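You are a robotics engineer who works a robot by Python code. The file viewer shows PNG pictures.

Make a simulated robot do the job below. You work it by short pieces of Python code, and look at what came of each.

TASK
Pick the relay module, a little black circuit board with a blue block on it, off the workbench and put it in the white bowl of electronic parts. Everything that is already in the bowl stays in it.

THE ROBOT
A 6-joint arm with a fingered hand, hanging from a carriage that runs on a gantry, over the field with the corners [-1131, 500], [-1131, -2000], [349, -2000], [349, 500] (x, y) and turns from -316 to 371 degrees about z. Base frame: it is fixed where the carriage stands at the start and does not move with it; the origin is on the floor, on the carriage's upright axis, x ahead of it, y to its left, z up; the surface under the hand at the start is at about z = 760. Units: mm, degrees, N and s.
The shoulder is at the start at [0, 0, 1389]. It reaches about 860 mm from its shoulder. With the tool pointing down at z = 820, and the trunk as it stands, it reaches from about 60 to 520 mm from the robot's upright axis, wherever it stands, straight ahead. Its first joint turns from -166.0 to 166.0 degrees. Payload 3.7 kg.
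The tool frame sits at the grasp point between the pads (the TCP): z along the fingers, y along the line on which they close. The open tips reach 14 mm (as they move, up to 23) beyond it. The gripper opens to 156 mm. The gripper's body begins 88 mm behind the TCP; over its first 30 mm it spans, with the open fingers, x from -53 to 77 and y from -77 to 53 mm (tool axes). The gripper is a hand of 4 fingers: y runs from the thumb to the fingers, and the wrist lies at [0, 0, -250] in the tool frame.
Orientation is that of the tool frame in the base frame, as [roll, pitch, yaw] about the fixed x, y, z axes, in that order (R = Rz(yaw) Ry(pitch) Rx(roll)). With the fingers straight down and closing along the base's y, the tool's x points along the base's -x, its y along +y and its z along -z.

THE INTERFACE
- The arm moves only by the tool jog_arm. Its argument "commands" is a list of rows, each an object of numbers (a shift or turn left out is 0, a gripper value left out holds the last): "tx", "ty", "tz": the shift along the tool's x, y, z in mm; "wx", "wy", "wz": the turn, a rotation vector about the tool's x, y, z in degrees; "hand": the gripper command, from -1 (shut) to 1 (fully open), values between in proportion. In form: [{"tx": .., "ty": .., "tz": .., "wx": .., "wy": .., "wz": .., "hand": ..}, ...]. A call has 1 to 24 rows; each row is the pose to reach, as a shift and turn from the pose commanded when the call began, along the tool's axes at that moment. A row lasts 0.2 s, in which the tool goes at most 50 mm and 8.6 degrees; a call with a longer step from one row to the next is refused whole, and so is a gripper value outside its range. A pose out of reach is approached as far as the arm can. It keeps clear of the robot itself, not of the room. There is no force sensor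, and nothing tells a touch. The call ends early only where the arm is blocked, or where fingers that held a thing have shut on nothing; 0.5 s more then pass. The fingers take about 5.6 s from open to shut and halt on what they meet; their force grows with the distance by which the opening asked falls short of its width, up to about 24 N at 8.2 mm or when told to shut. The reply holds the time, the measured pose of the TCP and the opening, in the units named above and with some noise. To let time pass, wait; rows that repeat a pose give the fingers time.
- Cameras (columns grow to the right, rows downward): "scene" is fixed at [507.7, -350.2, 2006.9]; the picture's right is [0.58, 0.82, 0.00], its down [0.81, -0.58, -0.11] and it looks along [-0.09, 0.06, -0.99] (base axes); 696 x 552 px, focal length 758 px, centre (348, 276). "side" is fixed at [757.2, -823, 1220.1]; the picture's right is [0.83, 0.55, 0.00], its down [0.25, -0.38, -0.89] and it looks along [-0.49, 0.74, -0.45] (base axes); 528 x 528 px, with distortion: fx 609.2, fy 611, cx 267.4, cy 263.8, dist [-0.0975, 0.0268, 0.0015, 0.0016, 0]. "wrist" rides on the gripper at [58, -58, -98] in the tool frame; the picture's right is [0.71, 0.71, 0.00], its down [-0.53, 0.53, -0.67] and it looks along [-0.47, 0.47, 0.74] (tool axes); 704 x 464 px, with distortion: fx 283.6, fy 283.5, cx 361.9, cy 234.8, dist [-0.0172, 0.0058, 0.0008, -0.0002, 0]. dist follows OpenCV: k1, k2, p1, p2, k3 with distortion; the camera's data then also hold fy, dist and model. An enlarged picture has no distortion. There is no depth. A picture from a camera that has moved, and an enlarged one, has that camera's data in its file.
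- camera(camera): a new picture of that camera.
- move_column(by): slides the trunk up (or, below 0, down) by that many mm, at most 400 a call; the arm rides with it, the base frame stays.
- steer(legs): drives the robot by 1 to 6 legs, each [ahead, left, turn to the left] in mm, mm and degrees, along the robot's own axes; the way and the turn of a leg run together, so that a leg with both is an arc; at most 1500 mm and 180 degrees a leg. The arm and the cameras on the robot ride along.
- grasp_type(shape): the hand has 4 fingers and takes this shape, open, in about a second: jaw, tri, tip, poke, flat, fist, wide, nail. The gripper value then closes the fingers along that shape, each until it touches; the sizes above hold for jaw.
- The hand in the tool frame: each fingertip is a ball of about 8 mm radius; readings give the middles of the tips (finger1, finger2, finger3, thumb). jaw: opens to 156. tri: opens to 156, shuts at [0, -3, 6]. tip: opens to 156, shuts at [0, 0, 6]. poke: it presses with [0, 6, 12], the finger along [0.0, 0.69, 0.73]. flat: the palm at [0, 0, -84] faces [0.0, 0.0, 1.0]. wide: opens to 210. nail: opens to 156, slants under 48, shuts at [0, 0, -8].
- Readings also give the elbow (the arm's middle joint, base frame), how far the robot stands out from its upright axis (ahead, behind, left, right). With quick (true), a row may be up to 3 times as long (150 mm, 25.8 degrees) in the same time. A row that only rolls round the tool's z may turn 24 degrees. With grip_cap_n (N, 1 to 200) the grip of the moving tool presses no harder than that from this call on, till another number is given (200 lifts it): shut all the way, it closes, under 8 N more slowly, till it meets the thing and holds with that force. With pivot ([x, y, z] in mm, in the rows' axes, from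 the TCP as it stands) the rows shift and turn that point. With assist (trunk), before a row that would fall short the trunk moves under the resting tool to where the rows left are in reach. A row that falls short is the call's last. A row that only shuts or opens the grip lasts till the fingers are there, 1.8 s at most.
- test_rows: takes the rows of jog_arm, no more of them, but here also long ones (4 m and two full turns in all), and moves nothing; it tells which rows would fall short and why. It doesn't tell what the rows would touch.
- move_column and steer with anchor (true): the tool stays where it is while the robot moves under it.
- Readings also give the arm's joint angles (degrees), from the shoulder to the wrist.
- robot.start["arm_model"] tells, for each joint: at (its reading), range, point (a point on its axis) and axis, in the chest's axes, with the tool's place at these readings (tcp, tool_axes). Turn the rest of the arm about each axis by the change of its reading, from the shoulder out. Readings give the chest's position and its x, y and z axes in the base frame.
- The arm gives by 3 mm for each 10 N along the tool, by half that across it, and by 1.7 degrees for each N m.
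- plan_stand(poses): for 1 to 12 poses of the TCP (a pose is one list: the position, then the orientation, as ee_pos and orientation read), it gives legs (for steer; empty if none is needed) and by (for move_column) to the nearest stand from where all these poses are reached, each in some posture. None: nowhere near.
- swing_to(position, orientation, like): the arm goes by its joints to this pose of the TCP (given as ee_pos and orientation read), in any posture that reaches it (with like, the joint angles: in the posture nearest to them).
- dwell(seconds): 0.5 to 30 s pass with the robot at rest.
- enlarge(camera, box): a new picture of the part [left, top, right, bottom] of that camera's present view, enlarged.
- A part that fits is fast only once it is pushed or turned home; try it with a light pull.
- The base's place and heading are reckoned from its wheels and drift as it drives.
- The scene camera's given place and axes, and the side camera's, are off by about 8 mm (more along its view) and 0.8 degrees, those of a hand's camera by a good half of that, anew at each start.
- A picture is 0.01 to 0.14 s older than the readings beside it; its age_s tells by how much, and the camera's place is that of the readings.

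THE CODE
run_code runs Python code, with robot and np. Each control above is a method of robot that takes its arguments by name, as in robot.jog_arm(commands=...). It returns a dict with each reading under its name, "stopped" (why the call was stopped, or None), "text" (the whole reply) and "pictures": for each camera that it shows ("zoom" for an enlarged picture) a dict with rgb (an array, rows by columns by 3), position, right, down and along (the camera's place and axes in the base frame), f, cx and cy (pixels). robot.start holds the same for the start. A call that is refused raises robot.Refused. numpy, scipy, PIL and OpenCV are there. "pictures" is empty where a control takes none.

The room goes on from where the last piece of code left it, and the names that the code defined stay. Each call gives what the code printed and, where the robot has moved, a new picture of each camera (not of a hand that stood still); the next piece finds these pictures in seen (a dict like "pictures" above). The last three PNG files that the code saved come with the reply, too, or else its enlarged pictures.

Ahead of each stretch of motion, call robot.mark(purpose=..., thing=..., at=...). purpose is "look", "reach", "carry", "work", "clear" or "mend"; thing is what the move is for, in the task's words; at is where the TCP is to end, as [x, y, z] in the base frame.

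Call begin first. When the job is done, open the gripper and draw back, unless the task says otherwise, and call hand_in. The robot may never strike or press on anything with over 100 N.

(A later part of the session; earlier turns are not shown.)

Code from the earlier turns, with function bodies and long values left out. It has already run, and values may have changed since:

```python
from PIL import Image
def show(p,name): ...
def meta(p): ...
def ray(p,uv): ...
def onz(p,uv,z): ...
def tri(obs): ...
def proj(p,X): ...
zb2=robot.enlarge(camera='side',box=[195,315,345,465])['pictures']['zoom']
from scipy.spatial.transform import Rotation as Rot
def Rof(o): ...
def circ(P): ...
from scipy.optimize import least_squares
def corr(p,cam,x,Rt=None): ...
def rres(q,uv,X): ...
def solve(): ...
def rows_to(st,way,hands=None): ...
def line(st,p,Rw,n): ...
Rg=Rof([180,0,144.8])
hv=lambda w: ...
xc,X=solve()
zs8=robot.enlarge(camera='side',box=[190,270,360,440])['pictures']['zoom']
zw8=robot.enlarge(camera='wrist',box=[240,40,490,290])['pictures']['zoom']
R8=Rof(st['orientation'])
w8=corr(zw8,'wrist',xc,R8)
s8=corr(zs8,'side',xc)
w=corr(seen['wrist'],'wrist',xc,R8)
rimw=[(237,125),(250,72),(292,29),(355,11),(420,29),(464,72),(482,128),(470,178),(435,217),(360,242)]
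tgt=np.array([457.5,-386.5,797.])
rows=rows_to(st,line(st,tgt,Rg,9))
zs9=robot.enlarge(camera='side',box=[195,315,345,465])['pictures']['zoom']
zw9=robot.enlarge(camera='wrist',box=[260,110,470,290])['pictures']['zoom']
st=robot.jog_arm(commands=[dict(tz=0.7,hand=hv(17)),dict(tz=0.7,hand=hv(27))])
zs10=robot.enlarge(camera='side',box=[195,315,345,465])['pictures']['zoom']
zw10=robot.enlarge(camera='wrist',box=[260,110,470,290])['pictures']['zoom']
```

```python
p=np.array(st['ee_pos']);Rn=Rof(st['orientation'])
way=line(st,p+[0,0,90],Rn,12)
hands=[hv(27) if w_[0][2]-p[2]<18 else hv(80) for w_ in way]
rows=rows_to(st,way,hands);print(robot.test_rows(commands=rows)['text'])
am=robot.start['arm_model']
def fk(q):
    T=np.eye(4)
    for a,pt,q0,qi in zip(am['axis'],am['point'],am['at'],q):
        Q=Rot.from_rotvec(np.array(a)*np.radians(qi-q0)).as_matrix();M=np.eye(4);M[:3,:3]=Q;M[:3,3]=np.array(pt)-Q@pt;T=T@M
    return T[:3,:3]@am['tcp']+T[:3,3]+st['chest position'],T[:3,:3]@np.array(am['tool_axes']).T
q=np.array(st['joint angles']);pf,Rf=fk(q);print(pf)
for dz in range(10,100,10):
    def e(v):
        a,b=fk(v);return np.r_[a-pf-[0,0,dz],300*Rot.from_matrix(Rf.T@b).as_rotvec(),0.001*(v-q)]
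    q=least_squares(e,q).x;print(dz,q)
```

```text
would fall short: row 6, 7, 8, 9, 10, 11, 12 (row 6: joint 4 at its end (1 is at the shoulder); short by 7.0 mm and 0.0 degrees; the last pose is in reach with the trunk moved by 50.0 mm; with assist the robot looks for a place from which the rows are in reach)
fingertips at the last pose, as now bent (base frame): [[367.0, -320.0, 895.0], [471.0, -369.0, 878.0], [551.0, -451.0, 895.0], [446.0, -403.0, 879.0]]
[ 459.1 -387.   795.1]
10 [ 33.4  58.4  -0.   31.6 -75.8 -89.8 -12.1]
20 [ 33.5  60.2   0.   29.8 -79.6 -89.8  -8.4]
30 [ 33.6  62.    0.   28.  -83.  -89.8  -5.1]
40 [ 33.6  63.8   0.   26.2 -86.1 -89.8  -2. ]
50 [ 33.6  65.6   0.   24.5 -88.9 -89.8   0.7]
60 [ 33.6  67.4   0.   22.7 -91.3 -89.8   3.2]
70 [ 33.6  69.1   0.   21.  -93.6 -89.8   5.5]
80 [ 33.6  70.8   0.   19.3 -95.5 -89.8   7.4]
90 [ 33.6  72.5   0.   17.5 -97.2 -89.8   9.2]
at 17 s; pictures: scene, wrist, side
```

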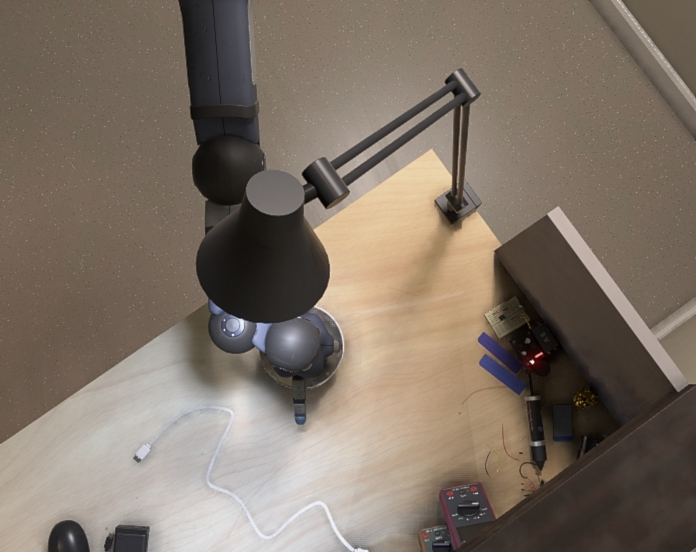

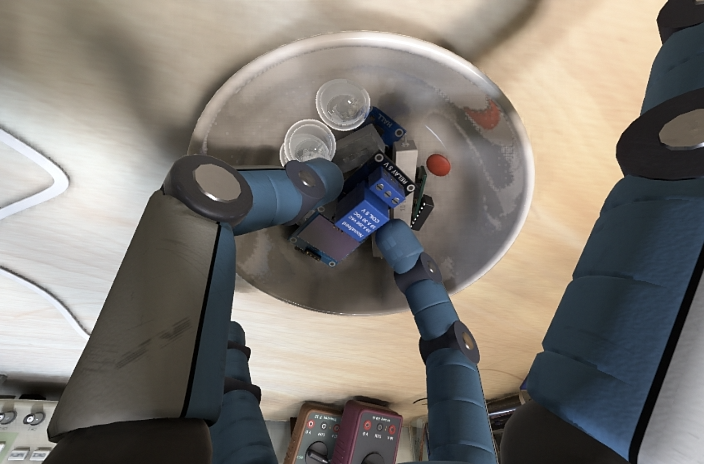

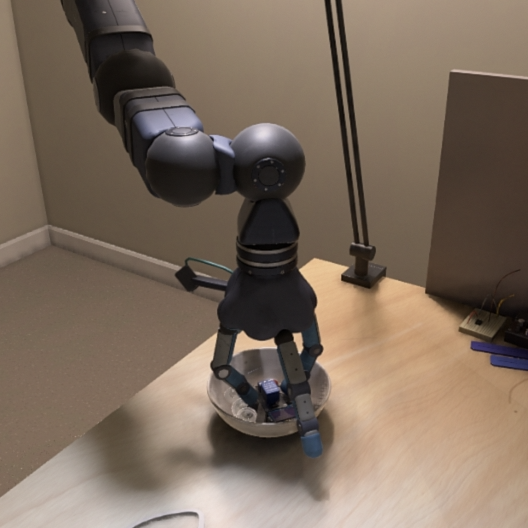

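```python
robot.mark(purpose='clear',thing='relay module',at=[458.6,-387.1,886.])
st=robot.move_column(by=68);print(st['stopped'],st['ee_pos'])
if st['stopped'] is None:
    p=np.array(st['ee_pos'])
    st=robot.jog_arm(commands=rows_to(st,line(st,p+[0,0,22],Rof(st['orientation']),7),hv(72)));print(st['text'])
zs11=robot.enlarge(camera='side',box=[195,315,345,465])['pictures']['zoom']
zw11=robot.enlarge(camera='wrist',box=[250,0,470,220])['pictures']['zoom']
show(zw11,'zw11.png')
Image.fromarray(np.hstack([zb2['rgb'],zs11['rgb']]).astype('uint8')).save('cmp.png')
```

```text
None [457.5, -387.2, 862.1]
time: 19.7
ee_pos: [457.9, -385.5, 885.3]
orientation: [179.8, 0.1, 144.5]
width: 70.3
shape: tip
fingertips: [[114.9, -0.2, -11.2], [0.0, 44.7, 6.4], [-113.4, -0.9, -11.6], [-0.7, -44.2, 6.3]]
joint angles: [33.5, 60.3, 0.0, 29.8, -80.6, -89.8, -7.4]
elbow: [245.1, -334.3, 1170.1]
joints allow a turn about the tool's z of: [180.0, -160.0]
trunk travel left (down, up): [-534.0, 145.0]
robot x, y, heading: [-14.4, -162.1, 0.1]
stands out: [578.0, 94.0, 94.0, 328.0]
chest position: [-13.7, -161.7, 1308.1]
chest axes: [[1.0, 0.0013, 0.0], [-0.0013, 1.0, 0.0], [0.0, 0.0, 1.0]]
at 20 s; pictures: scene, wrist, side, zw11.png, cmp.png
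```

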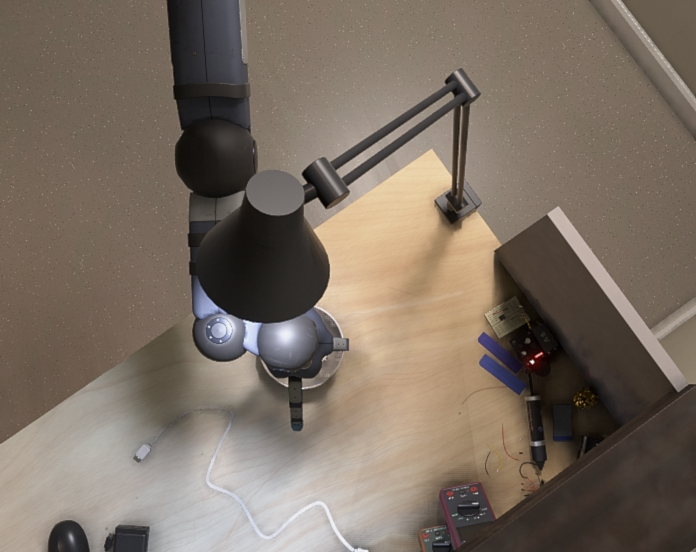

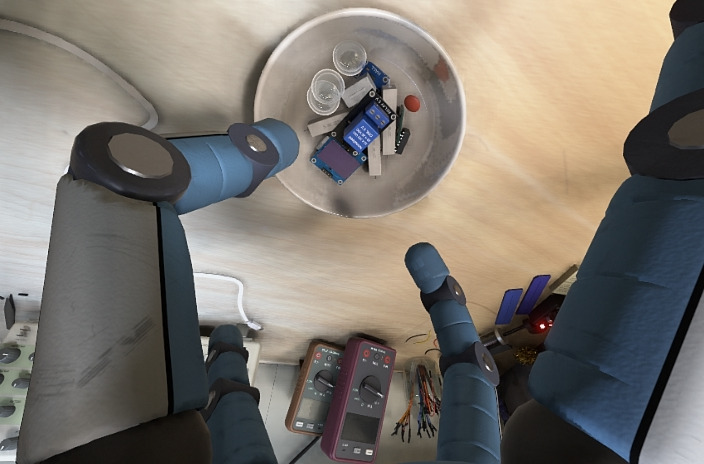

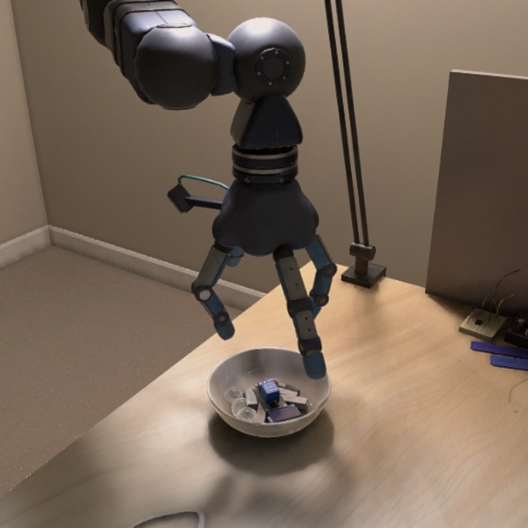

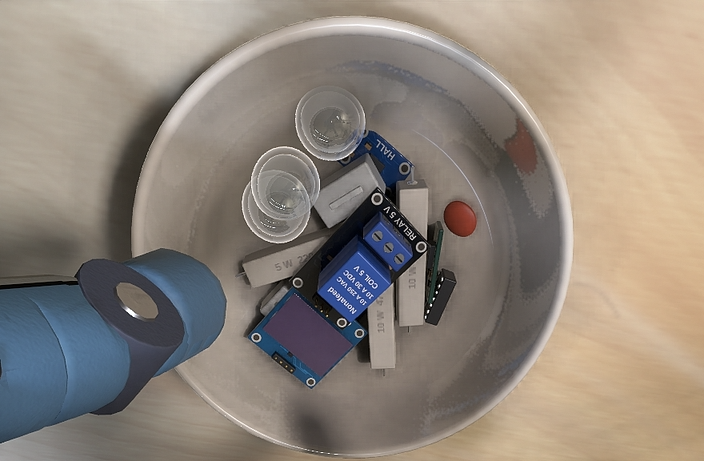

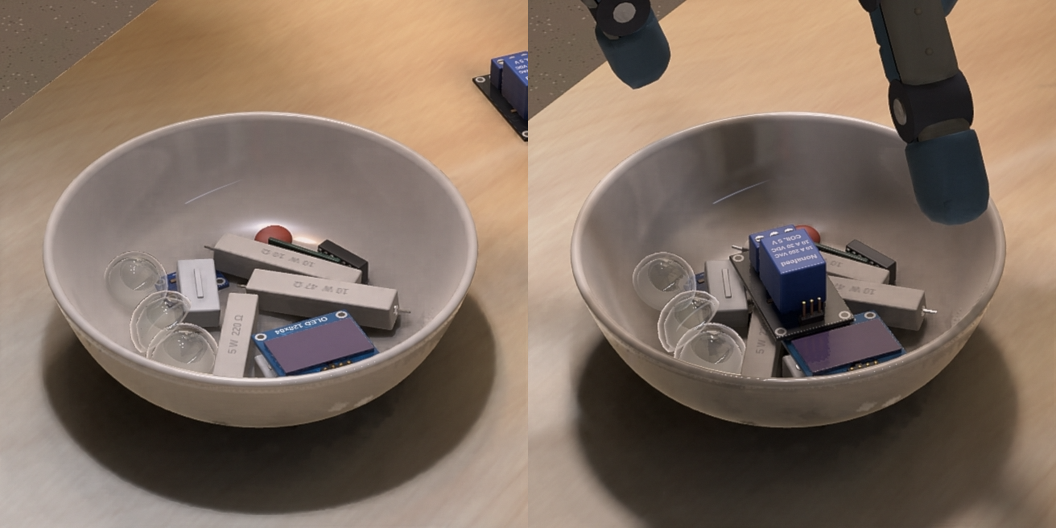

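Request:
hand_in()

```text
Handed in.
```

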